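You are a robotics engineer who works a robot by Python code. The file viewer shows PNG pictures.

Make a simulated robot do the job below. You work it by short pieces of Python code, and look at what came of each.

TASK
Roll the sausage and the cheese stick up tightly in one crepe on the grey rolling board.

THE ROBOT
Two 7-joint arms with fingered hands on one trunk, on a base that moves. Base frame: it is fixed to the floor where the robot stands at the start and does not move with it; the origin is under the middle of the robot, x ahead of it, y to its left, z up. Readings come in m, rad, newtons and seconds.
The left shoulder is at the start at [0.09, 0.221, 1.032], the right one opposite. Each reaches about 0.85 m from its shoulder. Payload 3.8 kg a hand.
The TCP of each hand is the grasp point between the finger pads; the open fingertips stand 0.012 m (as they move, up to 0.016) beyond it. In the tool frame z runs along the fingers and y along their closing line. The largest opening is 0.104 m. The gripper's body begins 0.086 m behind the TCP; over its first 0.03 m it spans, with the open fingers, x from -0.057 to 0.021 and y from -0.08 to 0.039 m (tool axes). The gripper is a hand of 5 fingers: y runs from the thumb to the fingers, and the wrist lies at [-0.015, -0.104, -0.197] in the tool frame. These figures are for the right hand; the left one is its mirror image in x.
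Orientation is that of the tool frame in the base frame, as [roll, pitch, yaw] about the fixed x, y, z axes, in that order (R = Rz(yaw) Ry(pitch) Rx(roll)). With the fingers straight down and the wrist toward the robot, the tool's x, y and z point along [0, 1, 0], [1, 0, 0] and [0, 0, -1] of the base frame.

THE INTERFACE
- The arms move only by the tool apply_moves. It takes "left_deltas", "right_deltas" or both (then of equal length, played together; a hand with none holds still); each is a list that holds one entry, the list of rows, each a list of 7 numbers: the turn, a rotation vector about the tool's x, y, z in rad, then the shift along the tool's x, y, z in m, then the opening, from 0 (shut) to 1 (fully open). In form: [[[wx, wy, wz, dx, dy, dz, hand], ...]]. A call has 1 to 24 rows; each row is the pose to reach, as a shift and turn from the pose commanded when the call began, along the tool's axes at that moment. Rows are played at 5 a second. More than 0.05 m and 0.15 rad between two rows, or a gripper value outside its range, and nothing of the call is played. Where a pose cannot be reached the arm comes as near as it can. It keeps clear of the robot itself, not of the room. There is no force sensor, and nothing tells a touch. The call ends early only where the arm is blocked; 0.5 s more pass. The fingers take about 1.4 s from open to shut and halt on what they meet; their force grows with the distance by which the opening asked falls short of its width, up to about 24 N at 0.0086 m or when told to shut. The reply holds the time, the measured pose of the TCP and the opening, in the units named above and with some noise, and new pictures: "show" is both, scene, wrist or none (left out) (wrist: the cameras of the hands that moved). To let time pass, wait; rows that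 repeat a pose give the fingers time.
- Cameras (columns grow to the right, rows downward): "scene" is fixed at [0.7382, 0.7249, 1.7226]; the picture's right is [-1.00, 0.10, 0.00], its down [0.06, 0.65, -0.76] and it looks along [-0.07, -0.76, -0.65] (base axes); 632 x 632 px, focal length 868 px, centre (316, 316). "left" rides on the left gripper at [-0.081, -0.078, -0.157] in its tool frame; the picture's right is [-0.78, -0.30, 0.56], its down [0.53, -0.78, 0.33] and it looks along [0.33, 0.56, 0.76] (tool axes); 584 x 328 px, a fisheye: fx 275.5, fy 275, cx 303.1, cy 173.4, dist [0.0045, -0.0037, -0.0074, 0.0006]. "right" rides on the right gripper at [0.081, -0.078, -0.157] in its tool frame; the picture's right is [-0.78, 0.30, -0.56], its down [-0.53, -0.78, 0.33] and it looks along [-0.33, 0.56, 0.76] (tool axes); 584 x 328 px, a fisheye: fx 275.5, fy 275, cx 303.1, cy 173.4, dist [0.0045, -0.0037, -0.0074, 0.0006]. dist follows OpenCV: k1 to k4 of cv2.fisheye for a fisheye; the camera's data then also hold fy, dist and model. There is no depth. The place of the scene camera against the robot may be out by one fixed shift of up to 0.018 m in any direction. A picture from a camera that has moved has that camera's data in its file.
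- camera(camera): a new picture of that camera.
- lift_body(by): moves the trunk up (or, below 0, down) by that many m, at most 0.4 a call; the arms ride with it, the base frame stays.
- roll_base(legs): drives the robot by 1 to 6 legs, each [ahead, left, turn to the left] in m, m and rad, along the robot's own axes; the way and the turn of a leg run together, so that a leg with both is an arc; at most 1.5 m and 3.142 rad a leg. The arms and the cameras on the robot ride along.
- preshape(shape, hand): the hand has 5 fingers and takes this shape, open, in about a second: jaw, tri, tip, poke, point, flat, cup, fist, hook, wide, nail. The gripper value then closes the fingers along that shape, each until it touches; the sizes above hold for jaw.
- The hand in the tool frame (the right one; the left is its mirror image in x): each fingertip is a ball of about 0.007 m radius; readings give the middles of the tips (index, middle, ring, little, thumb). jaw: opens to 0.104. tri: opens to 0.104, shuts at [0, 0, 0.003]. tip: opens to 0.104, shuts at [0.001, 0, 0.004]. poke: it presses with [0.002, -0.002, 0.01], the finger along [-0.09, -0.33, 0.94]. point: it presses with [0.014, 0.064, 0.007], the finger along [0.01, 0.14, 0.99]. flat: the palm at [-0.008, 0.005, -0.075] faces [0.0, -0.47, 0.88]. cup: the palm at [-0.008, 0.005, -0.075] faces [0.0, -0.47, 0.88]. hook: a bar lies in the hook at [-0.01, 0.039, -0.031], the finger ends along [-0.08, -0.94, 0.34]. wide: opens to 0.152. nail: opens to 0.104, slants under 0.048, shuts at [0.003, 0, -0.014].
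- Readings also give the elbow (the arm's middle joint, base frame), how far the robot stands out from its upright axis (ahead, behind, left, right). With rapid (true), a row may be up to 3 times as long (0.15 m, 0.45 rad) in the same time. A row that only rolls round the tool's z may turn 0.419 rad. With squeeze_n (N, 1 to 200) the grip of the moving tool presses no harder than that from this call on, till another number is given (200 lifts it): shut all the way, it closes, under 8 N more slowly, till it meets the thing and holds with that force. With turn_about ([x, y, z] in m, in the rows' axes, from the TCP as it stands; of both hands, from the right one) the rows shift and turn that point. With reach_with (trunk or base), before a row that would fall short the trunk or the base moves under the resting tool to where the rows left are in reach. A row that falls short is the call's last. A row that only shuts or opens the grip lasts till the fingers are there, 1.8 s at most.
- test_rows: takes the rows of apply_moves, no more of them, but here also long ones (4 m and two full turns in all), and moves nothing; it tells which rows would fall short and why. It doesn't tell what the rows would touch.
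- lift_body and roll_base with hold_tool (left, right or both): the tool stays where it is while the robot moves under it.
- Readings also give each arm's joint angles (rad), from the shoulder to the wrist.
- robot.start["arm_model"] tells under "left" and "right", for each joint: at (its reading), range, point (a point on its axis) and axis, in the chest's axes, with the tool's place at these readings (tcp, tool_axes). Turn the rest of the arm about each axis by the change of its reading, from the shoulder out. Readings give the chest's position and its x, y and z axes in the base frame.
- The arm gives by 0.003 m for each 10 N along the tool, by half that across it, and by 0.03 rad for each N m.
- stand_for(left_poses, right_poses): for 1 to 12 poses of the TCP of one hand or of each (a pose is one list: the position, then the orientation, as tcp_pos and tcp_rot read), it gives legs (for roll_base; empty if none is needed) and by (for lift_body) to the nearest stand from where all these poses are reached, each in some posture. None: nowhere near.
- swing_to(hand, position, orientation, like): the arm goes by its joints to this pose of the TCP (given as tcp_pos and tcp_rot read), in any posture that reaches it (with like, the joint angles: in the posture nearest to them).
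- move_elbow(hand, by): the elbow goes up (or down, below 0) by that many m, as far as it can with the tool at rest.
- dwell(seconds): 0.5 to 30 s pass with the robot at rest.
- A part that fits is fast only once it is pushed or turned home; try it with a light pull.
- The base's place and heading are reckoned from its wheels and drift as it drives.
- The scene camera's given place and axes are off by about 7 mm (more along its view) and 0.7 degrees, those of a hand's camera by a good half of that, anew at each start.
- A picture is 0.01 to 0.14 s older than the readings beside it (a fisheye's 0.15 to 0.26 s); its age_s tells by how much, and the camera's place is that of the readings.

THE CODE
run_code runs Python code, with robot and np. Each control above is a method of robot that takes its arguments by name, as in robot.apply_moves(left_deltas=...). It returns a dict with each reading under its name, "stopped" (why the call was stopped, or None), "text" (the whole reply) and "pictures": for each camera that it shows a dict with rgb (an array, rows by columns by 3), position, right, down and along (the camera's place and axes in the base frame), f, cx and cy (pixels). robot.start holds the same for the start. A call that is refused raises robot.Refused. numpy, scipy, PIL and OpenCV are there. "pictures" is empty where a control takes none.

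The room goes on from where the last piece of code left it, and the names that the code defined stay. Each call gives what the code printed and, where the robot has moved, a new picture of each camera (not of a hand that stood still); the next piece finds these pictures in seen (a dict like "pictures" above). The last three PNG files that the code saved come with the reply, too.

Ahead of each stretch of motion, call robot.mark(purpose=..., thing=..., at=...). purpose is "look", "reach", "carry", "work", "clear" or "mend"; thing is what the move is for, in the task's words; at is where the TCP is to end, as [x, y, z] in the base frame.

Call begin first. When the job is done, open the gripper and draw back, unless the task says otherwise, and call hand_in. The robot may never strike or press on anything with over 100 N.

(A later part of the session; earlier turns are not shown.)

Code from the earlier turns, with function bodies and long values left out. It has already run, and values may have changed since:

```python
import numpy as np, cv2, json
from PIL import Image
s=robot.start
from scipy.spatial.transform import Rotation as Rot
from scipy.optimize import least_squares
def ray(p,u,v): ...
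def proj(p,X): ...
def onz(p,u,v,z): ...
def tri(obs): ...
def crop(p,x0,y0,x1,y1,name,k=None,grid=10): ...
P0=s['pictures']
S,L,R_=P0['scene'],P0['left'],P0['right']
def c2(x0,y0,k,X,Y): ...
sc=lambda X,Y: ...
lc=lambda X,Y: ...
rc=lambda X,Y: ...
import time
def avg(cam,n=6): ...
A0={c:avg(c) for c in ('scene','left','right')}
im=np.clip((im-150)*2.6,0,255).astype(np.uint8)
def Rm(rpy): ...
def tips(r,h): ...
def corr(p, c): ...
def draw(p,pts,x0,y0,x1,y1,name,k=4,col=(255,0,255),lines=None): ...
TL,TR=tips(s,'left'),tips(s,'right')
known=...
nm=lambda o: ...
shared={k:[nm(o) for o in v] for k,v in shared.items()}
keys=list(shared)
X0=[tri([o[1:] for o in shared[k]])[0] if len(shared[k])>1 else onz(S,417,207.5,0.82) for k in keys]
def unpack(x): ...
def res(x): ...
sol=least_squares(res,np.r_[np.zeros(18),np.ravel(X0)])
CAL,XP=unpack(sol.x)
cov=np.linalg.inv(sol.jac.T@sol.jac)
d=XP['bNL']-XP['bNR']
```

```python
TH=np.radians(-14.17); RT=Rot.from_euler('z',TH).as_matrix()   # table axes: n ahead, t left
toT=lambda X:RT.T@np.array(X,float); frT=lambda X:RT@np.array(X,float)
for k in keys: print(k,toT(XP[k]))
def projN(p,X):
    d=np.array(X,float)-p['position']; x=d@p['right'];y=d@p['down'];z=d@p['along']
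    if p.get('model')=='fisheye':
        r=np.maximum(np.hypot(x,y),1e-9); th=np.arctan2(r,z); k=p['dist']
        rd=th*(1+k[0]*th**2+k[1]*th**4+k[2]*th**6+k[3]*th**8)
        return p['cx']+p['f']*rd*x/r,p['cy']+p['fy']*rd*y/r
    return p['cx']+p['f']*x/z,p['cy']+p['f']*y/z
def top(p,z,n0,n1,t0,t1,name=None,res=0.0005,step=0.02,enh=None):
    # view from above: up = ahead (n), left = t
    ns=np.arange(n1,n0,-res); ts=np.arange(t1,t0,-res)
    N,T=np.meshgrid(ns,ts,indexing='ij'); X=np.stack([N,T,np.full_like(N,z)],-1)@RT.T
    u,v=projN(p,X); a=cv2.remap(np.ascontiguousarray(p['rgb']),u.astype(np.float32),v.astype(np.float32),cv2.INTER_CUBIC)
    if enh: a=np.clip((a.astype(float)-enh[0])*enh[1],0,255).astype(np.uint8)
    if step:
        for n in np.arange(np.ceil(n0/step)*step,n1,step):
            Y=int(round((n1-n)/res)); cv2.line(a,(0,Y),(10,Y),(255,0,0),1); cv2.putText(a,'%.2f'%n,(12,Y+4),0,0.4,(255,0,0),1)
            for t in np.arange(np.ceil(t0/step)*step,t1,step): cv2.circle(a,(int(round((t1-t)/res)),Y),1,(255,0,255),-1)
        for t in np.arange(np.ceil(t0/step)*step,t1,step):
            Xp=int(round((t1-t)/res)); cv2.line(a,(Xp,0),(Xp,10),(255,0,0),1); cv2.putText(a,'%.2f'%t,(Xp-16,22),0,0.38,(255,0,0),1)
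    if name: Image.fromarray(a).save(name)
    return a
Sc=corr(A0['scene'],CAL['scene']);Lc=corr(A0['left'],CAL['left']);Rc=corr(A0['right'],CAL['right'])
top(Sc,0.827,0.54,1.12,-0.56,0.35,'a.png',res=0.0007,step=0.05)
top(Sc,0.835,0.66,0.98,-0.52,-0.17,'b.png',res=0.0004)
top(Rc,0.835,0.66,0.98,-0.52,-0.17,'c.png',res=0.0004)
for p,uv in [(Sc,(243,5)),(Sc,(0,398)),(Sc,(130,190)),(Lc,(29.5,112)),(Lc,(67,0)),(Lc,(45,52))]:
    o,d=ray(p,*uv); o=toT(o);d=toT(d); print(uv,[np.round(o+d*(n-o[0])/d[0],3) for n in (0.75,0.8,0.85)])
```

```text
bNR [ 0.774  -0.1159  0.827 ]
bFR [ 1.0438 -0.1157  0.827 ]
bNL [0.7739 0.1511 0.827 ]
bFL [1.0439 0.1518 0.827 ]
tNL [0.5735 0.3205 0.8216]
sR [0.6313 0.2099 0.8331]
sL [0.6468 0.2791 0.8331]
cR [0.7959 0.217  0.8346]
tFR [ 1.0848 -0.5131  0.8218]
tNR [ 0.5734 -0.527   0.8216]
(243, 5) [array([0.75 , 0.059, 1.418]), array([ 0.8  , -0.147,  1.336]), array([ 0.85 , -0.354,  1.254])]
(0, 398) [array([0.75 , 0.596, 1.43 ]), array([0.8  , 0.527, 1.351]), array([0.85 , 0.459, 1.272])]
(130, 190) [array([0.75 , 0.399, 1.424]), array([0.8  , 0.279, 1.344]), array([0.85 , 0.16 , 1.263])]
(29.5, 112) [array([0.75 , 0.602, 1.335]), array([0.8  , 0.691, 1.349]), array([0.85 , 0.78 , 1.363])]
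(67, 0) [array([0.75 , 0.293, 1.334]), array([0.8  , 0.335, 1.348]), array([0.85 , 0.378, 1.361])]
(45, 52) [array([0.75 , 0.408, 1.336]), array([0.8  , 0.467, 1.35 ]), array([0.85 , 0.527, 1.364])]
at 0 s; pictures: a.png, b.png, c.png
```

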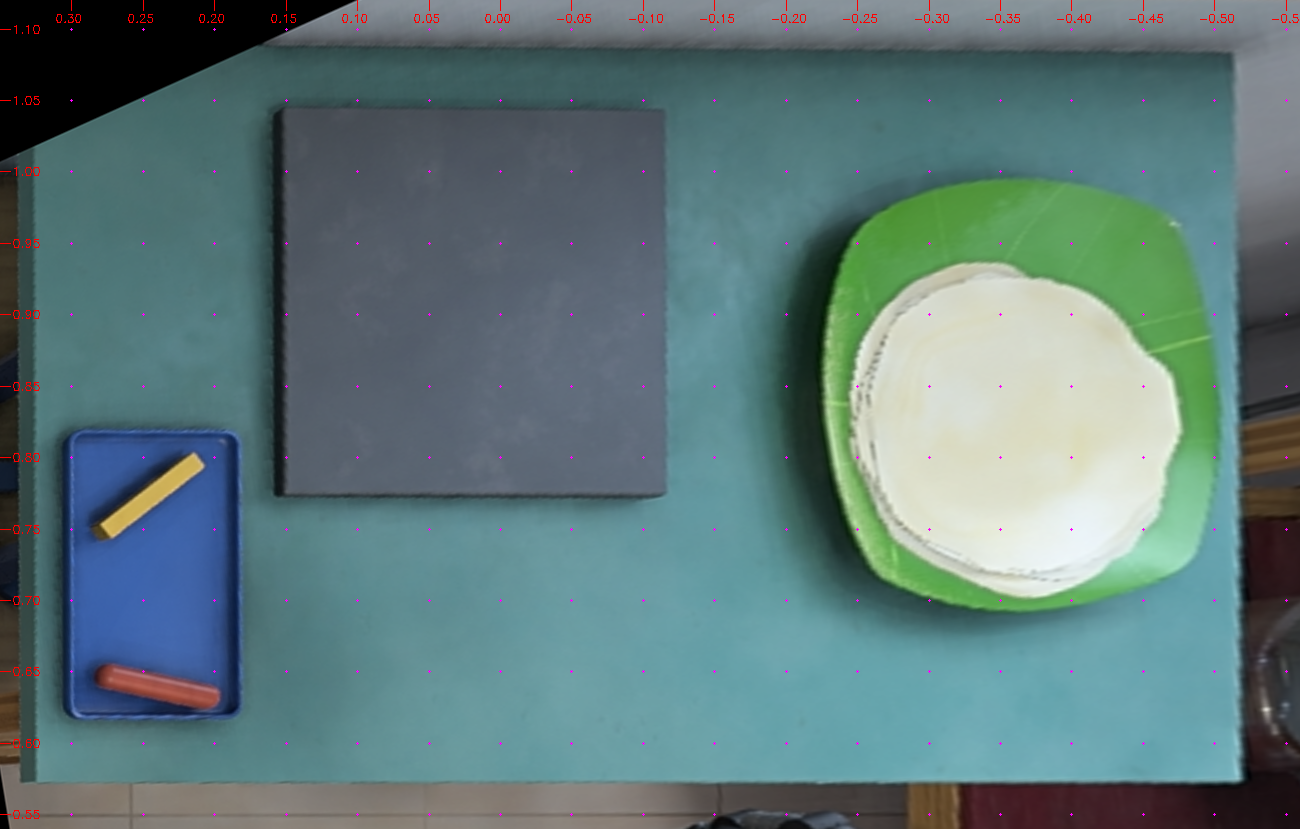

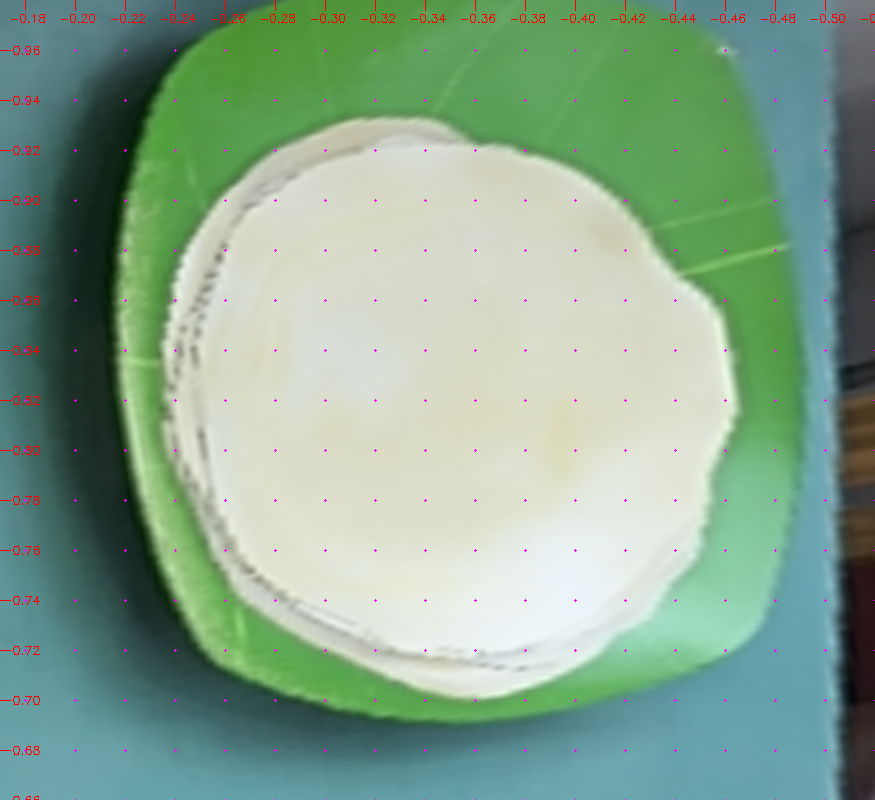

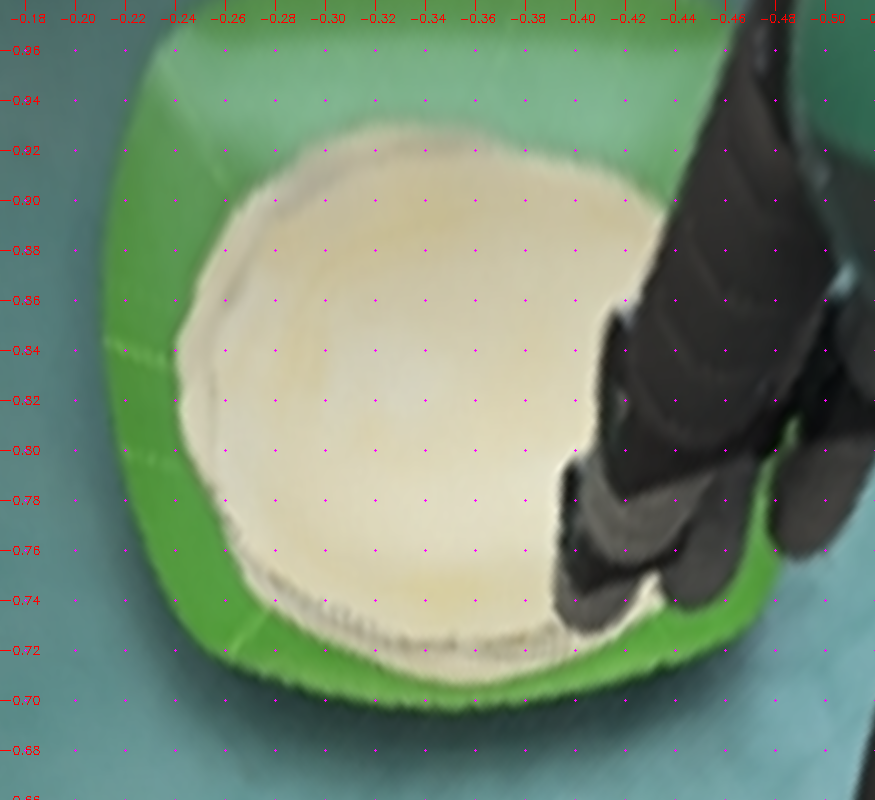

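```python
crop(A0['scene'],480,460,632,632,'a.png',5)
crop(A0['right'],0,170,150,328,'b.png',5)
for nme,p,uvs in [('S',Sc,[(532,615),(541,578),(548,600),(565,566)]),('R',Rc,[(98,285),(84,255),(84,290),(60,232)]),('L',Lc,[(527,301),(510,306)])]:
    for uv in uvs: print(nme,uv,[np.round(onz(p,*uv,z)[:2],3) for z in (0.05,0.15,0.25,0.35)])
def pose(n,t,z,yaw=0,pitch=0):
    R=RT@Rot.from_euler('z',yaw,degrees=True).as_matrix()@Rot.from_euler('y',-pitch,degrees=True).as_matrix()@np.array([[0,1,0],[1,0,0],[0,0,-1.]])
    return list(frT([n,t,z]))+list(Rot.from_matrix(R).as_euler('xyz'))
r=robot.stand_for(left_poses=[pose(0.64,0.245,0.835),pose(0.775,0.245,0.835,-35),pose(0.85,0.02,0.84),pose(0.95,0.04,0.85,0,20)],right_poses=[pose(0.82,-0.45,0.84),pose(0.8,0.0,0.84),pose(0.95,0.0,0.85,0,20)])
print(r['text'])
```

```text
a.png origin 480 460 k 5
b.png origin 0 170 k 5
S (532, 615) [array([ 0.187, -0.237]), array([ 0.221, -0.181]), array([ 0.254, -0.126]), array([ 0.287, -0.07 ])]
S (541, 578) [array([ 0.143, -0.323]), array([ 0.179, -0.262]), array([ 0.215, -0.202]), array([ 0.251, -0.141])]
S (548, 600) [array([ 0.143, -0.269]), array([ 0.179, -0.211]), array([ 0.215, -0.154]), array([ 0.251, -0.096])]
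S (565, 566) [array([ 0.08 , -0.348]), array([ 0.12 , -0.286]), array([ 0.16 , -0.224]), array([ 0.199, -0.162])]
R (98, 285) [array([ 0.142, -0.279]), array([ 0.154, -0.289]), array([ 0.166, -0.299]), array([ 0.177, -0.309])]
R (84, 255) [array([ 0.217, -0.174]), array([ 0.222, -0.192]), array([ 0.228, -0.211]), array([ 0.233, -0.23 ])]
R (84, 290) [array([ 0.091, -0.235]), array([ 0.107, -0.249]), array([ 0.123, -0.262]), array([ 0.139, -0.276])]
R (60, 232) [array([ 0.235, -0.035]), array([ 0.239, -0.065]), array([ 0.243, -0.096]), array([ 0.247, -0.126])]
L (527, 301) [array([ 0.176, -0.241]), array([ 0.196, -0.228]), array([ 0.216, -0.215]), array([ 0.236, -0.202])]
L (510, 306) [array([ 0.198, -0.169]), array([ 0.216, -0.162]), array([ 0.234, -0.155]), array([ 0.252, -0.148])]
legs: [[0.225, -0.15, 0.0]]
by: 0.0
at 0 s; pictures: scene, a.png, b.png
```

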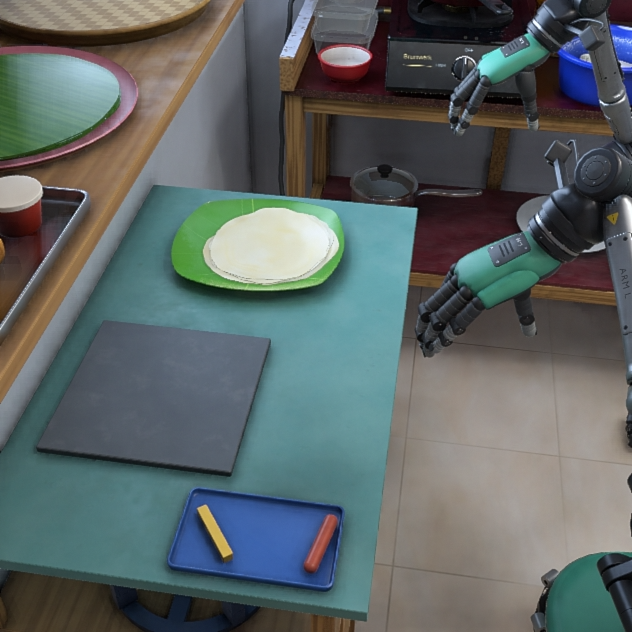

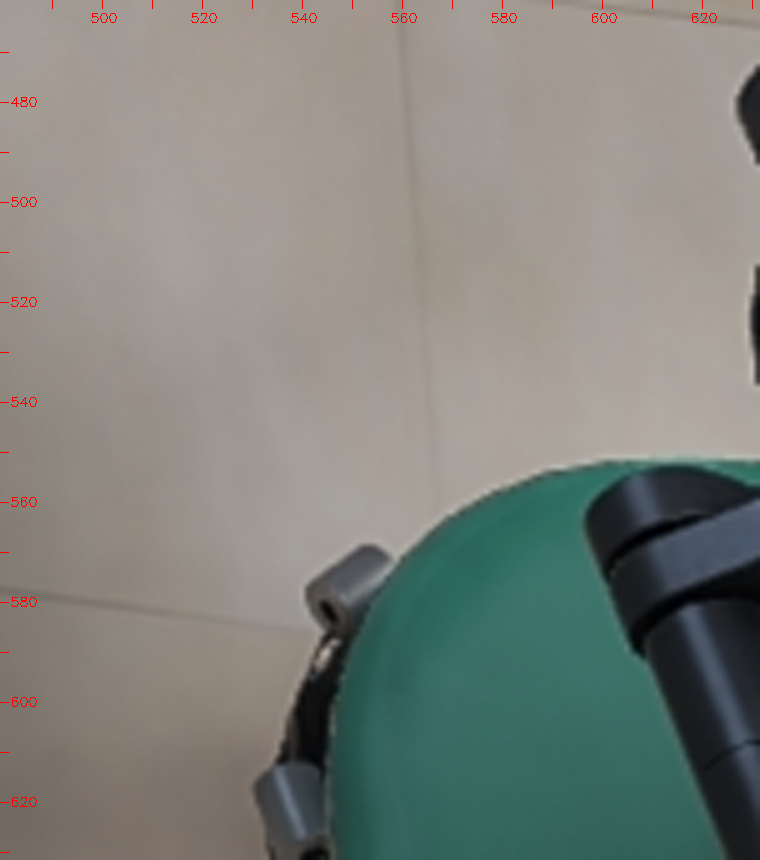

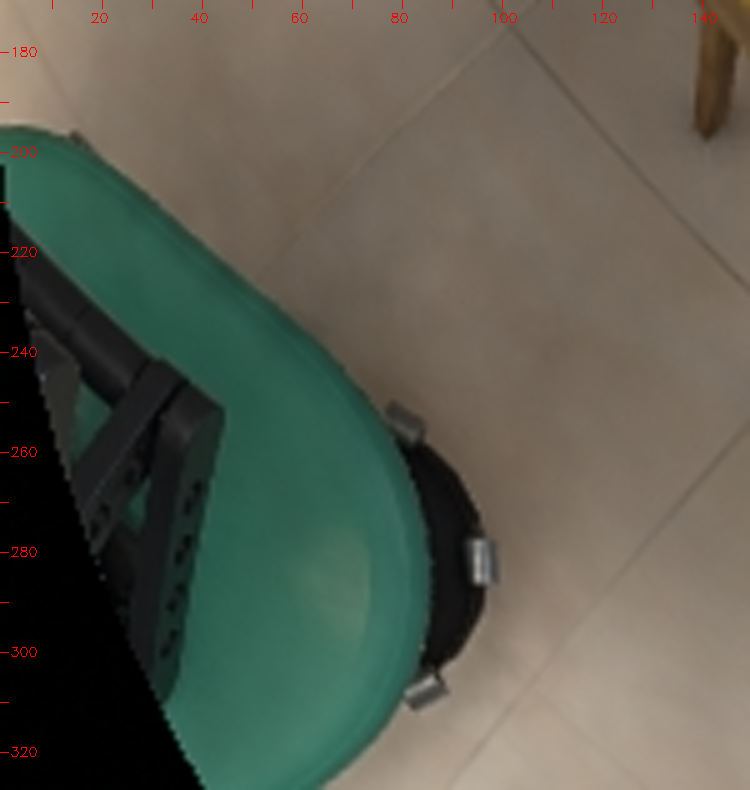

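```python
AM=s['arm_model']
def fk(h,q,full=False):
    m=AM[h]; R=np.eye(3); p=np.zeros(3); pts=[];axs=[]
    for i in range(7):
        a=np.array(m['axis'][i]);a=a/np.linalg.norm(a); c=np.array(m['point'][i])
        pts.append(R@c+p); axs.append(R@a)
        Ri=Rot.from_rotvec(a*(q[i]-m['at'][i])).as_matrix()
        p=p+R@(c-Ri@c); R=R@Ri
    T=Rot.from_matrix(np.array(m['tool_axes']).T).as_matrix()
    P=R@np.array(m['tcp'])+p
    return (P,R@T,np.array(pts),np.array(axs)) if full else (P,R@T)
def ik(h,P,R,ch,q0,w=0.0):
    cp,cR=ch; Pc=cR.T@(np.array(P)-cp); Rc_=cR.T@R; rg=np.array(AM[h]['range']); q0=np.clip(q0,rg[:,0]+1e-3,rg[:,1]-1e-3)
    def f(q):
        p,r=fk(h,q); return np.r_[(p-Pc)*100,Rot.from_matrix(r@Rc_.T).as_rotvec()*20,(q-q0)*0.02,w*((q-rg.mean(1))/(rg[:,1]-rg[:,0])*2)**5]
    so=least_squares(f,q0,bounds=(rg[:,0],rg[:,1]),max_nfev=60); q=so.x
    p,r,pts,_=fk(h,q,True)
    return q,np.linalg.norm(p-Pc),np.linalg.norm(Rot.from_matrix(r@Rc_.T).as_rotvec()),np.minimum(q-rg[:,0],rg[:,1]-q).min(),pts@cR.T+cp
def RD(yaw=0,pitch=0,roll=0):
    # in table axes; pitch>0: fingers point ahead; roll about the hand's heading
    return Rot.from_euler('z',yaw,degrees=True).as_matrix()@Rot.from_euler('x',roll,degrees=True).as_matrix()@Rot.from_euler('y',-pitch,degrees=True).as_matrix()@np.array([[0,1,0],[1,0,0],[0,0,-1.]])
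cR0=np.array(s['chest axes']).T
tests=[('left',(0.64,0.245,0.835),RD(-13)),('left',(0.775,0.245,0.835),RD(35)),('left',(0.85,0.02,0.84),RD()),('left',(0.98,0.04,0.85),RD(0,28)),('left',(0.82,0.04,0.85),RD(0,28)),
('right',(0.82,-0.45,0.845),RD()),('right',(0.82,-0.45,0.845),RD(60,20)),('right',(0.82,-0.45,0.845),RD(90,30)),('right',(0.79,0.02,0.84),RD(0,30)),('right',(0.88,0.02,0.85),RD(0,-30)),('right',(0.88,0.02,0.85),RD(0,-60)),('right',(1.0,0.0,0.85),RD(0,28)),('right',(0.98,0.0,0.85),RD(0,0))]
for bn,bt,dz in [(0.24,-0.05,0),(0.24,-0.05,0.1),(0.24,-0.05,0.2)]:
    ch=(np.array([bn+0.05,bt,1.0425+dz]),cR0); print(bn,bt,dz)
    for h,P,R in tests:
        q,e,er,mg,pts=ik(h,P,R,ch,[0.6,0.6,0.3,1.5,0.8,-1.0,0.3],0.3)
        print('  ',h,P,round(e,4),round(er,3),'margin',round(mg,2),np.round(q,2),'elbow',np.round(pts[3],2))
```

```text
0.24 -0.05 0
   left (0.64, 0.245, 0.835) 0.0042 0.023 margin 0.0 [-0.4   1.13  0.81  2.51  1.21 -1.29  0.38] elbow [0.28 0.44 0.94]
   left (0.775, 0.245, 0.835) 0.0 0.0 margin 0.38 [ 1.69  1.22 -1.39  2.13  0.89 -1.58  1.49] elbow [0.45 0.44 1.02]
   left (0.85, 0.02, 0.84) 0.0 0.0 margin 0.54 [ 1.62  0.6  -1.28  1.77  0.83 -1.46  1.1 ] elbow [0.58 0.31 0.98]
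   left (0.98, 0.04, 0.85) 0.0 0.0 margin 0.73 [ 1.13  0.33 -0.72  1.55  0.05 -1.12  0.76] elbow [0.55 0.25 0.86]
   left (0.82, 0.04, 0.85) 0.0 0.0 margin 0.3 [ 0.62  0.24 -0.5   2.21 -0.21 -1.4   0.55] elbow [0.45 0.23 0.77]
   right (0.82, -0.45, 0.845) 0.0 0.0 margin 0.72 [ 0.91  1.29 -0.45  1.8   1.16 -1.2   0.37] elbow [ 0.4  -0.55  0.97]
   right (0.82, -0.45, 0.845) 0.0 0.0 margin 0.59 [ 0.91  1.06 -0.25  1.25  1.95 -1.42 -1.16] elbow [ 0.44 -0.52  0.93]
   right (0.82, -0.45, 0.845) 0.0037 0.019 margin 0.0 [ 1.66  0.73 -1.1   0.22  2.29 -2.01 -1.87] elbow [ 0.56 -0.45  1.  ]
   right (0.79, 0.02, 0.84) 0.0 0.0 margin 0.42 [ 0.8   0.02 -0.95  1.96 -0.51 -1.54  0.86] elbow [ 0.49 -0.25  0.79]
   right (0.88, 0.02, 0.85) 0.0015 0.008 margin 0.08 [ 1.93 -0.32 -1.53  0.26  1.51 -1.53  0.58] elbow [ 0.6  -0.15  1.05]
   right (0.88, 0.02, 0.85) 0.0483 0.261 margin 0.12 [ 1.9  -0.28 -1.55  0.19  1.74 -1.71  0.55] elbow [ 0.6  -0.16  1.04]
   right (1.0, 0.0, 0.85) 0.0 0.0 margin 0.5 [ 1.57  0.1  -1.3   1.15  0.19 -1.09  1.21] elbow [ 0.61 -0.27  0.96]
   right (0.98, 0.0, 0.85) 0.0 0.0 margin 0.32 [ 1.84 -0.08 -1.45  0.68  1.   -1.17  0.84] elbow [ 0.62 -0.22  1.03]
0.24 -0.05 0.1
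   left (0.64, 0.245, 0.835) 0.0001 0.0 margin 0.04 [-0.33  0.82  0.44  2.48  0.83 -1.21  0.2 ] elbow [0.24 0.39 0.96]
   left (0.775, 0.245, 0.835) 0.0 0.0 margin 0.42 [ 0.81  1.02 -0.68  2.08  0.48 -1.59  1.34] elbow [0.43 0.41 1.  ]
   left (0.85, 0.02, 0.84) 0.0 0.0 margin 0.54 [ 1.09  0.45 -0.9   1.72  0.4  -1.47  0.88] elbow [0.54 0.28 0.96]
   left (0.98, 0.04, 0.85) 0.0 0.0 margin 0.7 [ 0.97  0.3  -0.73  1.44 -0.11 -0.92  0.84] elbow [0.53 0.24 0.92]
   left (0.82, 0.04, 0.85) 0.0 0.0 margin 0.42 [ 0.45  0.33 -0.57  2.09 -0.32 -1.13  0.73] elbow [0.4  0.25 0.86]
   right (0.82, -0.45, 0.845) 0.0 0.0 margin 0.76 [ 0.58  1.12 -0.26  1.76  0.96 -1.09  0.32] elbow [ 0.39 -0.53  1.01]
   right (0.82, -0.45, 0.845) 0.0 0.0 margin 0.63 [ 0.77  0.93 -0.18  1.15  1.86 -1.37 -1.34] elbow [ 0.44 -0.5   0.99]
   right (0.82, -0.45, 0.845) 0.0123 0.065 margin 0.11 [ 1.46  0.69 -0.9   0.2   2.12 -1.9  -2.03] elbow [ 0.56 -0.44  1.06]
   right (0.79, 0.02, 0.84) 0.0 0.0 margin 0.51 [ 0.69  0.11 -1.03  1.83 -0.6  -1.35  1.06] elbow [ 0.46 -0.28  0.87]
   right (0.88, 0.02, 0.85) 0.0021 0.011 margin 0.07 [ 1.74 -0.33 -1.5   0.24  1.37 -1.38  0.58] elbow [ 0.59 -0.15  1.1 ]
   right (0.88, 0.02, 0.85) 0.0491 0.273 margin 0.12 [ 1.72 -0.28 -1.35  0.19  1.45 -1.58  0.52] elbow [ 0.6  -0.16  1.1 ]
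   right (1.0, 0.0, 0.85) 0.0 0.0 margin 0.46 [ 1.42  0.05 -1.34  1.    0.01 -0.95  1.34] elbow [ 0.6  -0.26  1.01]
   right (0.98, 0.0, 0.85) 0.0 0.0 margin 0.28 [ 1.66 -0.12 -1.45  0.59  0.87 -1.03  0.87] elbow [ 0.61 -0.21  1.08]
0.24 -0.05 0.2
   left (0.64, 0.245, 0.835) 0.0 0.0 margin 0.23 [-0.3   0.54  0.24  2.29  0.62 -1.07 -0.04] elbow [0.22 0.33 1.01]
   left (0.775, 0.245, 0.835) 0.0 0.0 margin 0.57 [ 0.31  0.26 -0.08  1.92 -0.17 -1.43  0.73] elbow [0.37 0.24 0.95]
   left (0.85, 0.02, 0.84) 0.0 0.0 margin 0.73 [ 0.85  0.34 -0.8   1.57  0.18 -1.28  0.79] elbow [0.5  0.25 1.  ]
   left (0.98, 0.04, 0.85) 0.0 0.0 margin 0.62 [ 0.89  0.22 -0.73  1.2  -0.32 -0.69  0.99] elbow [0.51 0.22 1.01]
   left (0.82, 0.04, 0.85) 0.0 0.0 margin 0.64 [ 0.36  0.34 -0.61  1.87 -0.5  -0.88  0.92] elbow [0.37 0.25 0.95]
   right (0.82, -0.45, 0.845) 0.0 0.0 margin 0.9 [ 0.44  0.84 -0.15  1.61  0.76 -1.    0.15] elbow [ 0.39 -0.48  1.04]
   right (0.82, -0.45, 0.845) 0.0 0.0 margin 0.65 [ 0.78  0.77 -0.18  0.88  1.78 -1.36 -1.58] elbow [ 0.45 -0.47  1.06]
   right (0.82, -0.45, 0.845) 0.0266 0.147 margin 0.16 [ 1.28  0.64 -0.61  0.19  1.87 -1.76 -2.16] elbow [ 0.55 -0.43  1.12]
   right (0.79, 0.02, 0.84) 0.0 0.0 margin 0.52 [ 0.62  0.12 -1.08  1.6  -0.74 -1.16  1.28] elbow [ 0.44 -0.28  0.96]
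   right (0.88, 0.02, 0.85) 0.01 0.053 margin 0.07 [ 1.56 -0.34 -1.46  0.2   1.23 -1.19  0.58] elbow [ 0.58 -0.15  1.16]
   right (0.88, 0.02, 0.85) 0.0569 0.318 margin 0.13 [ 1.56 -0.28 -1.36  0.19  1.38 -1.39  0.51] elbow [ 0.59 -0.16  1.16]
   right (1.0, 0.0, 0.85) 0.0 0.0 margin 0.3 [ 1.32 -0.1  -1.44  0.64 -0.16 -0.73  1.56] elbow [ 0.58 -0.21  1.09]
   right (0.98, 0.0, 0.85) 0.0056 0.022 margin 0.09 [ 1.49 -0.31 -1.25  0.21  0.62 -0.77  0.77] elbow [ 0.58 -0.16  1.14]
at 0 s; pictures: none, as the robot has not moved
```

```python
robot.mark(purpose='reach',thing='crepe',at=list(frT([0.82,-0.44,0.85])))
r=robot.lift_body(by=0.12,hold_tool='both')
print(r['text'])
```

```text
t: 2.4
left_tcp_pos: [0.4969, -0.0067, 1.0849]
left_tcp_rot: [-3.14, 0.0, 1.571]
left_finger_gap: 0.1037
left_shape: jaw
left_fingertips: [[-0.0063, 0.0582, 0.0027], [0.0108, 0.0593, 0.003], [0.0272, 0.0606, -0.0003], [0.0427, 0.0567, -0.0185], [-0.0001, -0.0592, 0.0014]]
left_joint angles: [1.691, 0.41, -1.234, 1.836, 1.011, -1.754, 1.272]
left_elbow: [0.3214, 0.3109, 1.1755]
right_tcp_pos: [0.3583, -0.4745, 1.0876]
right_tcp_rot: [-3.14, -0.001, 1.571]
right_finger_gap: 0.1037
right_shape: jaw
right_fingertips: [[0.0056, 0.058, 0.003], [-0.011, 0.0591, 0.0041], [-0.0276, 0.0588, -0.0002], [-0.0429, 0.0568, -0.0186], [-0.0006, -0.06, 0.0025]]
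right_joint angles: [-0.028, 1.021, 0.955, 2.103, 1.281, -1.826, 0.068]
right_elbow: [0.045, -0.4819, 1.0321]
trunk travel left (down, up): [-0.245, 0.211]
robot x, y, heading: [0.0033, 0.0008, -0.002]
stands out: [0.574, 0.316, 0.377, 0.544]
chest position: [0.0066, -0.0011, 1.1711]
chest axes: [[0.9927, 0.0, -0.121], [0.0, 1.0, 0.0002], [0.121, -0.0002, 0.9927]]
at 2 s; pictures: scene
```

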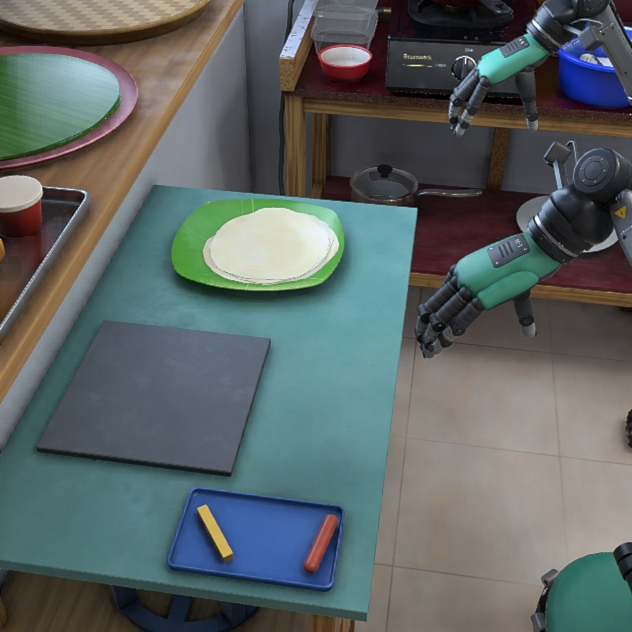

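```python
x0,y0,h0=r['robot x, y, heading']
tgt=frT([0.27,-0.05,0])[:2]; dth=TH-h0
d=Rot.from_euler('z',-(h0+dth/2)).as_matrix()[:2,:2]@(tgt-[x0,y0])/np.sinc(dth/2/np.pi)
print(d,dth)
r=robot.roll_base(legs=[[float(d[0]),float(d[1]),float(dth)]])
print(r['text']); print(toT([*r['robot x, y, heading'][:2],0]))
```

```text
[ 0.2593 -0.0841] -0.24531315500759648
t: 5.4
left_tcp_pos: [0.7202, -0.2442, 1.086]
left_tcp_rot: [-3.14, 0.0, 1.317]
left_finger_gap: 0.1037
left_shape: jaw
left_fingertips: [[-0.0063, 0.0582, 0.0027], [0.0108, 0.0593, 0.003], [0.0272, 0.0606, -0.0003], [0.0427, 0.0567, -0.0185], [-0.0001, -0.0592, 0.0014]]
left_joint angles: [1.693, 0.41, -1.234, 1.836, 1.012, -1.754, 1.272]
left_elbow: [0.6307, 0.1114, 1.1759]
right_tcp_pos: [0.4676, -0.6623, 1.0877]
right_tcp_rot: [-3.14, 0.001, 1.318]
right_finger_gap: 0.1037
right_shape: jaw
right_fingertips: [[0.0056, 0.058, 0.003], [-0.011, 0.0591, 0.0041], [-0.0276, 0.0588, -0.0002], [-0.0429, 0.0568, -0.0186], [-0.0006, -0.06, 0.0025]]
right_joint angles: [-0.028, 1.021, 0.955, 2.103, 1.281, -1.826, 0.068]
right_elbow: [0.1596, -0.5886, 1.0317]
trunk travel left (down, up): [-0.243, 0.214]
robot x, y, heading: [0.2411, -0.1114, -0.251]
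stands out: [0.574, 0.373, 0.377, 0.545]
chest position: [0.2464, -0.1148, 1.1703]
chest axes: [[0.961, -0.2484, -0.1214], [0.2503, 0.9682, 0.0005], [0.1174, -0.0309, 0.9926]]
[ 0.261 -0.049  0.   ]
at 5 s; pictures: scene, right, left
```

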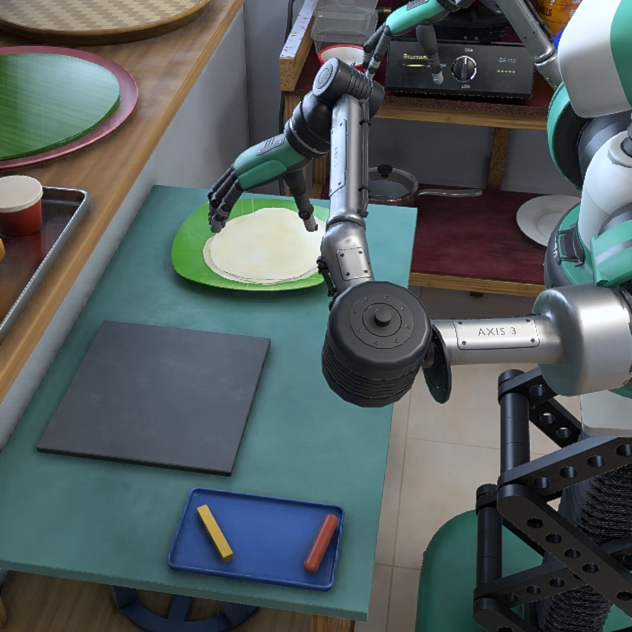

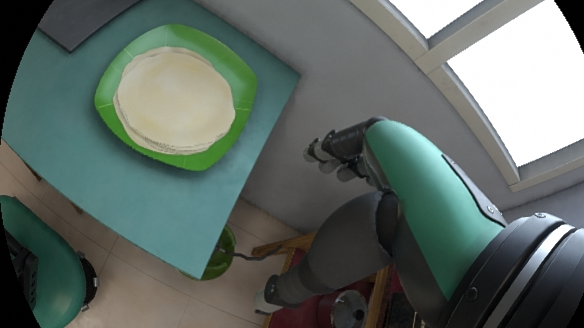

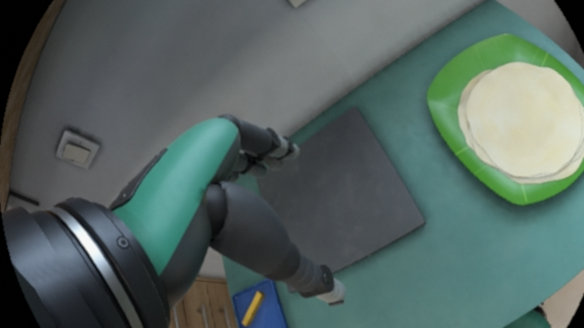

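```python
r1=r
A1={c:avg(c,8) for c in ('scene','left','right')}
crop(A1['right'],90,15,265,180,'a.png',6)
crop(A1['left'],420,25,584,210,'b.png',5)
a=top(corr(A1['right'],CAL['right']),0.835,0.68,0.96,-0.50,-0.21,res=0.00045,enh=(90,1.9))
b=top(corr(A1['left'],CAL['left']),0.835,0.68,0.96,-0.50,-0.21,res=0.00045,enh=(90,1.9))
Image.fromarray(np.hstack([a,b])).save('c.png')
```

```text
a.png origin 90 15 k 6
b.png origin 420 25 k 5
at 5 s; pictures: a.png, b.png, c.png
```

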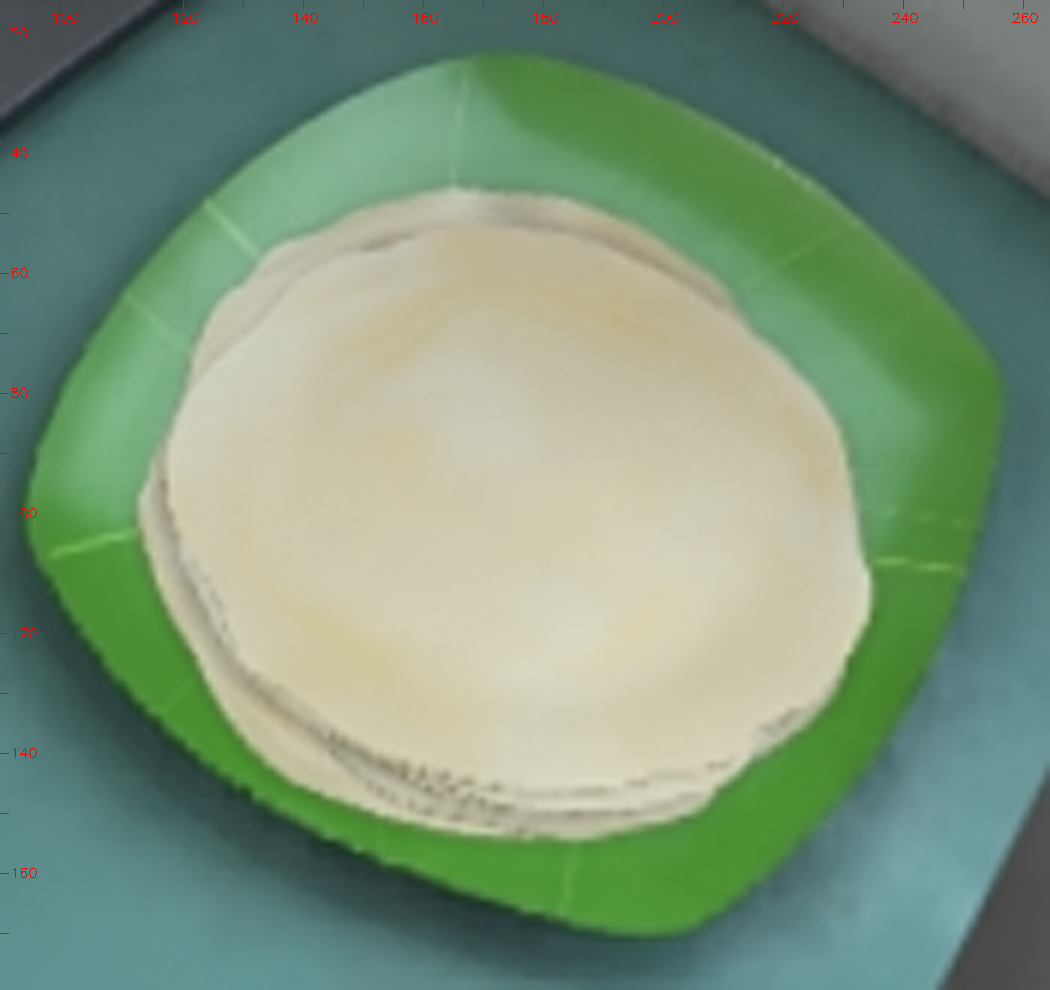

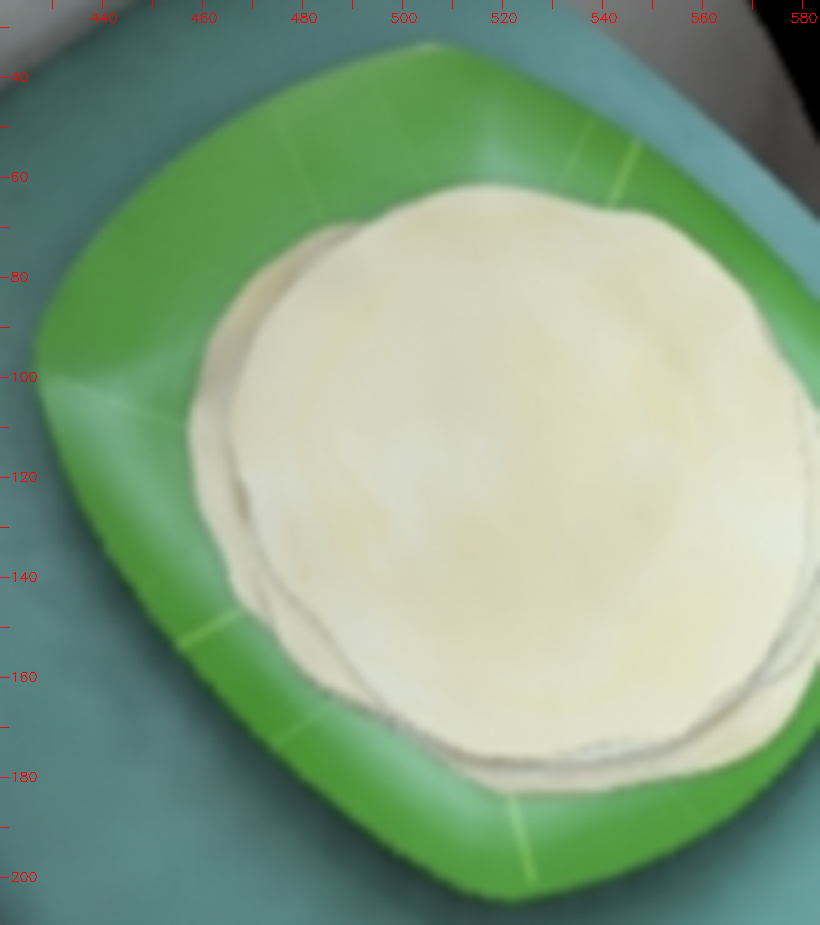

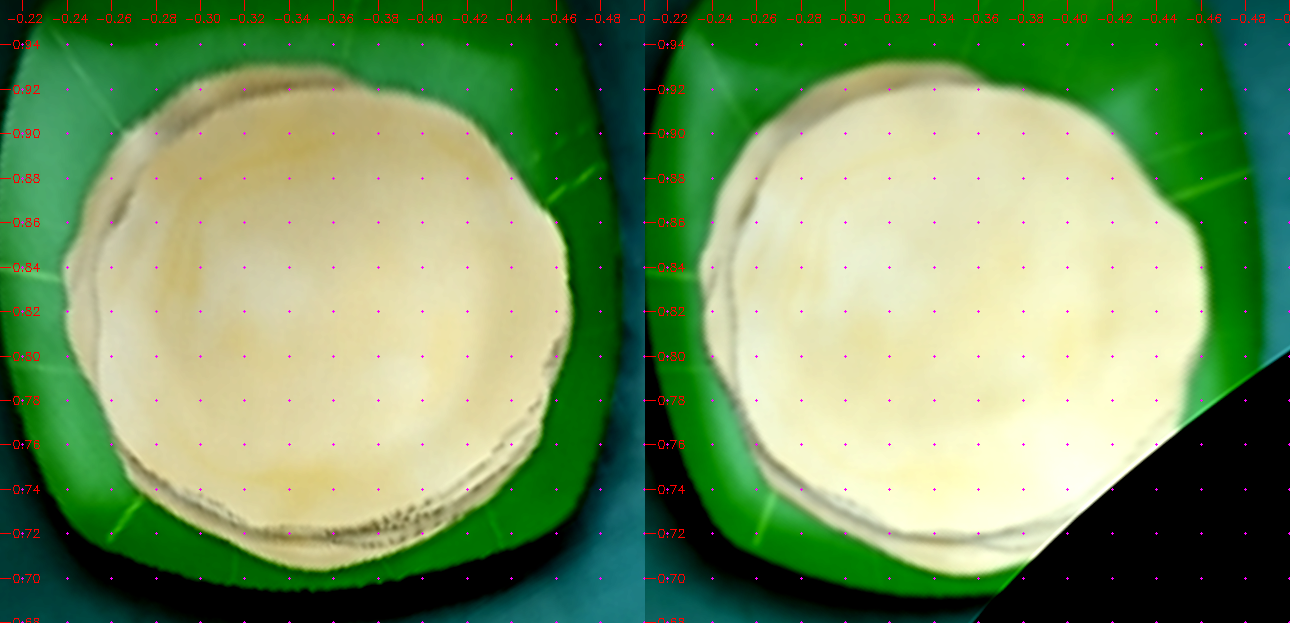

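```python
q=robot.camera(camera='right'); print(q.keys())
from scipy.spatial.transform import Slerp
from scipy.interpolate import CubicSpline, PchipInterpolator
last=r1
CMD={h:(toT(r1[h+'_tcp_pos']),RT.T@Rm(r1[h+'_tcp_rot']),1.0) for h in('left','right')}   # commanded pose in table axes
def rows_for(h,poses):
    P0_,R0,_=CMD[h]; out=[]
    for P,R,g in poses:
        out.append([float(v) for v in np.r_[Rot.from_matrix(R0.T@R).as_rotvec(),R0.T@(np.array(P)-P0_),np.clip(g,0,1)]])
    return out
def path(h,way,n,ease=True,start=None):
    # way: list of (P,R,g); smooth path through them in n rows
    W=[start or CMD[h]]+[(np.array(P,float),R,g) for P,R,g in way]
    d=[0]
    for a,b in zip(W[:-1],W[1:]):
        d.append(d[-1]+max(np.linalg.norm(b[0]-a[0]),Rot.from_matrix(a[1].T@b[1]).magnitude()/3,abs(b[2]-a[2])*0.03,1e-5))
    d=np.array(d)/d[-1]; u=np.arange(1,n+1)/n
    if ease: u=0.35*u+0.65*(0.5-0.5*np.cos(np.pi*u))
    u=np.clip(u,0,1)
    Pp=PchipInterpolator(d,np.array([w[0] for w in W]))(u); G=np.interp(u,d,[w[2] for w in W])
    Rr=Slerp(d,Rot.from_matrix(np.array([w[1] for w in W])))(u).as_matrix()
    return [(Pp[i],Rr[i],G[i]) for i in range(n)]
LOG=[]
def state(r,h): return toT(r[h+'_tcp_pos']),RT.T@Rm(r[h+'_tcp_rot'])
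def report(r,hs):
    for h in hs:
        P,R=state(r,h)
        print(h,'TCP',P,'err mm',np.round((P-CMD[h][0])*1000,1),'rot err',np.round(Rot.from_matrix(R@CMD[h][1].T).as_rotvec(),3),'gap',r[h+'_finger_gap'],'q',r[h+'_joint angles'],'elbow',np.round(toT(r[h+'_elbow']),2))
        print('   tips',r[h+'_fingertips'])
    print('t',r['t'],'stopped',r['stopped'],'chest',r['chest position'])
def go(left=None,right=None,test=False,quiet=False,**kw):
    global last
    a={}
    if left is not None: a['left_deltas']=[rows_for('left',left)]
    if right is not None: a['right_deltas']=[rows_for('right',right)]
    if test:
        t=robot.test_rows(**a); print(t['text']); return t
    t0=time.time(); r=robot.apply_moves(**a,**kw); last=r; LOG.append(r)
    hs=[]
    for h,p in(('left',left),('right',right)):
        if p is not None: CMD[h]=(np.array(p[-1][0],float),p[-1][1],p[-1][2]); hs.append(h)
    if r['stopped']: print('STOPPED',r['text'])
    if not quiet: report(r,hs); print('real s',round(time.time()-t0,1))
    return r
def mark(purpose,thing,P): robot.mark(purpose=purpose,thing=thing,at=[float(v) for v in frT(P)])
print(CMD)
pr=path('right',[((0.70,-0.40,1.0),RD(),0.7),((0.735,-0.352,0.905),RD(),0.3)],12)
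pl=path('left',[((0.69,0.15,1.04),RD(-5),0.7),((0.65,0.245,0.95),RD(-13),0.4)],12)
go(pl,pr,test=True)
```

```text
dict_keys(['stopped', 'text', 'taken', 'pictures'])
{'left': (array([ 0.7581, -0.0605,  1.086 ]), array([[ 0.0065,  1.    , -0.0016],
       [ 1.    , -0.0065,  0.    ],
       [-0.    , -0.0016, -1.    ]]), 1.0), 'right': (array([ 0.6155, -0.5277,  1.0877]), array([[ 0.0055,  1.    , -0.0016],
       [ 1.    , -0.0055, -0.001 ],
       [-0.001 , -0.0016, -1.    ]]), 1.0)}
every row is in reach
left fingertips at the last pose, as now bent (base frame): [[0.738, 0.048, 0.947], [0.747, 0.062, 0.946], [0.755, 0.077, 0.95], [0.76, 0.092, 0.969], [0.637, 0.106, 0.948]]
right fingertips at the last pose, as now bent (base frame): [[0.685, -0.528, 0.903], [0.681, -0.545, 0.902], [0.677, -0.561, 0.906], [0.672, -0.575, 0.925], [0.57, -0.505, 0.904]]
at 5 s; pictures: scene
```

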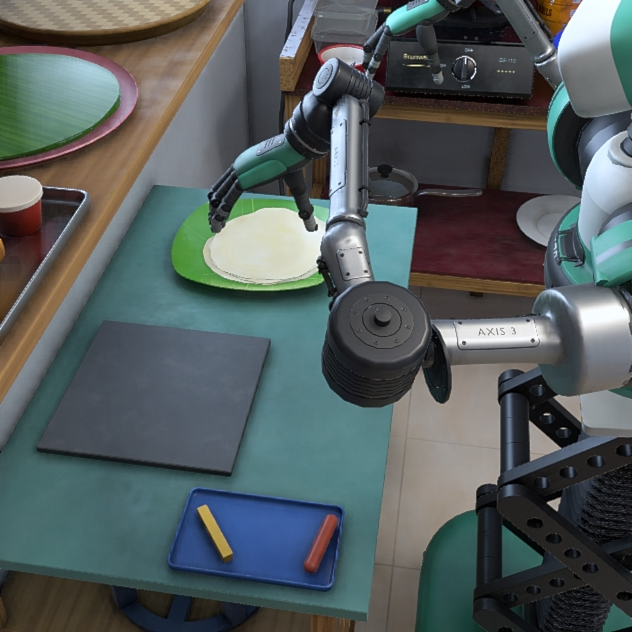

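```python
mark('reach','crepe',(0.735,-0.352,0.905))
r=robot.preshape(shape='tip',hand='right'); print(r['right_fingertips'],r['right_finger_gap'])
r2=go(pl,pr)
```

```text
[[0.0007, 0.0577, 0.0031], [-0.0094, -0.0025, -0.0449], [-0.0246, -0.0073, -0.0519], [-0.037, -0.009, -0.0572], [-0.0006, -0.06, 0.0025]] 0.1033
left TCP [0.65   0.2461 0.9508] err mm [0.  1.1 0.8] rot err [-0.    -0.001  0.003] gap 0.0395 q [1.22, 1.801, -1.199, 2.442, 1.223, -0.862, 0.59] elbow [0.28 0.46 1.2 ]
   tips [[-0.0063, 0.0244, 0.0037], [0.0114, 0.0274, 0.0032], [0.0269, 0.028, -0.0001], [0.0424, 0.0428, -0.0116], [-0.0012, -0.0232, 0.0024]]
right TCP [ 0.733  -0.3505  0.9061] err mm [-2.   1.5  1.1] rot err [ 0.    -0.003  0.003] gap 0.0308 q [0.3, 1.164, -0.23, 2.169, 0.827, -1.241, 0.668] elbow [ 0.35 -0.53  1.05]
   tips [[0.001, 0.0167, 0.0022], [-0.009, -0.0042, -0.049], [-0.0247, -0.0069, -0.0571], [-0.0357, -0.0084, -0.0633], [0.0008, -0.015, 0.0005]]
t 9.4 stopped None chest [0.2453, -0.1142, 1.1706]
real s 6.3
at 9 s; pictures: scene, right, left
```

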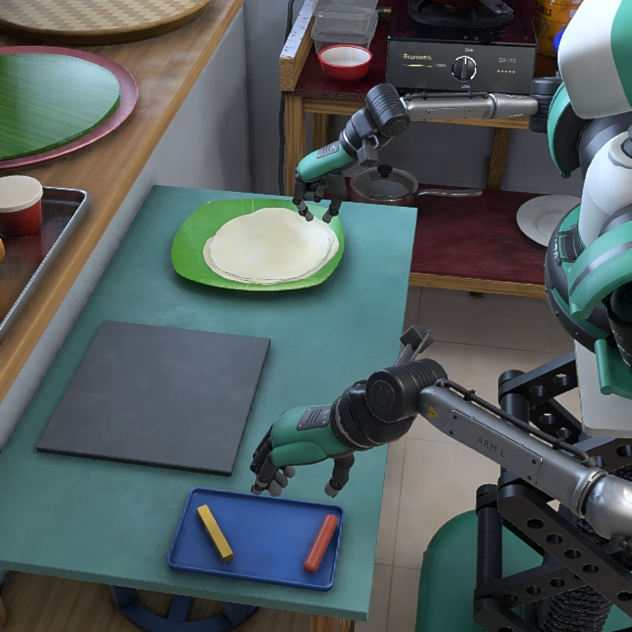

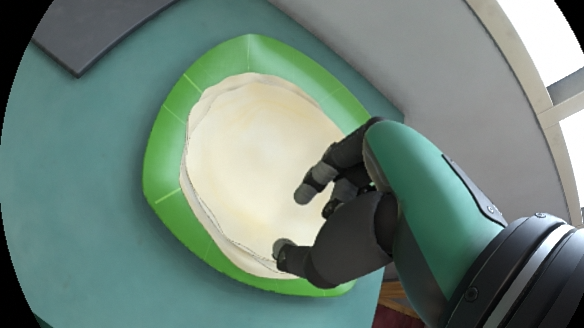

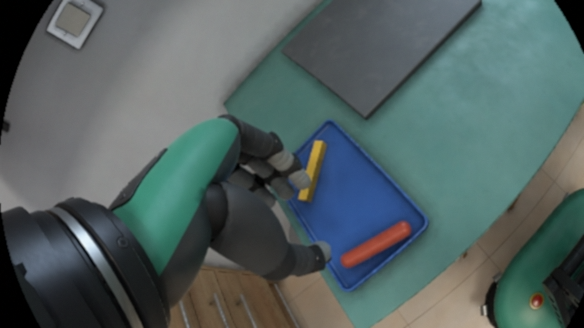

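```python
A2={c:avg(c,8) for c in ('scene','left','right')}
draw(corr(A2['right'],CAL['right']),tips(r2,'right'),135,20,385,305,'a.png',4)
draw(corr(A2['left'],CAL['left']),tips(r2,'left'),215,20,495,310,'b.png',4)
draw(corr(A2['scene'],CAL['scene']),np.r_[tips(r2,'left'),tips(r2,'right')],160,160,380,520,'c.png',4)
```

```text
a.png origin 135 20 k 4
b.png origin 215 20 k 4
c.png origin 160 160 k 4
at 9 s; pictures: a.png, b.png, c.png
```

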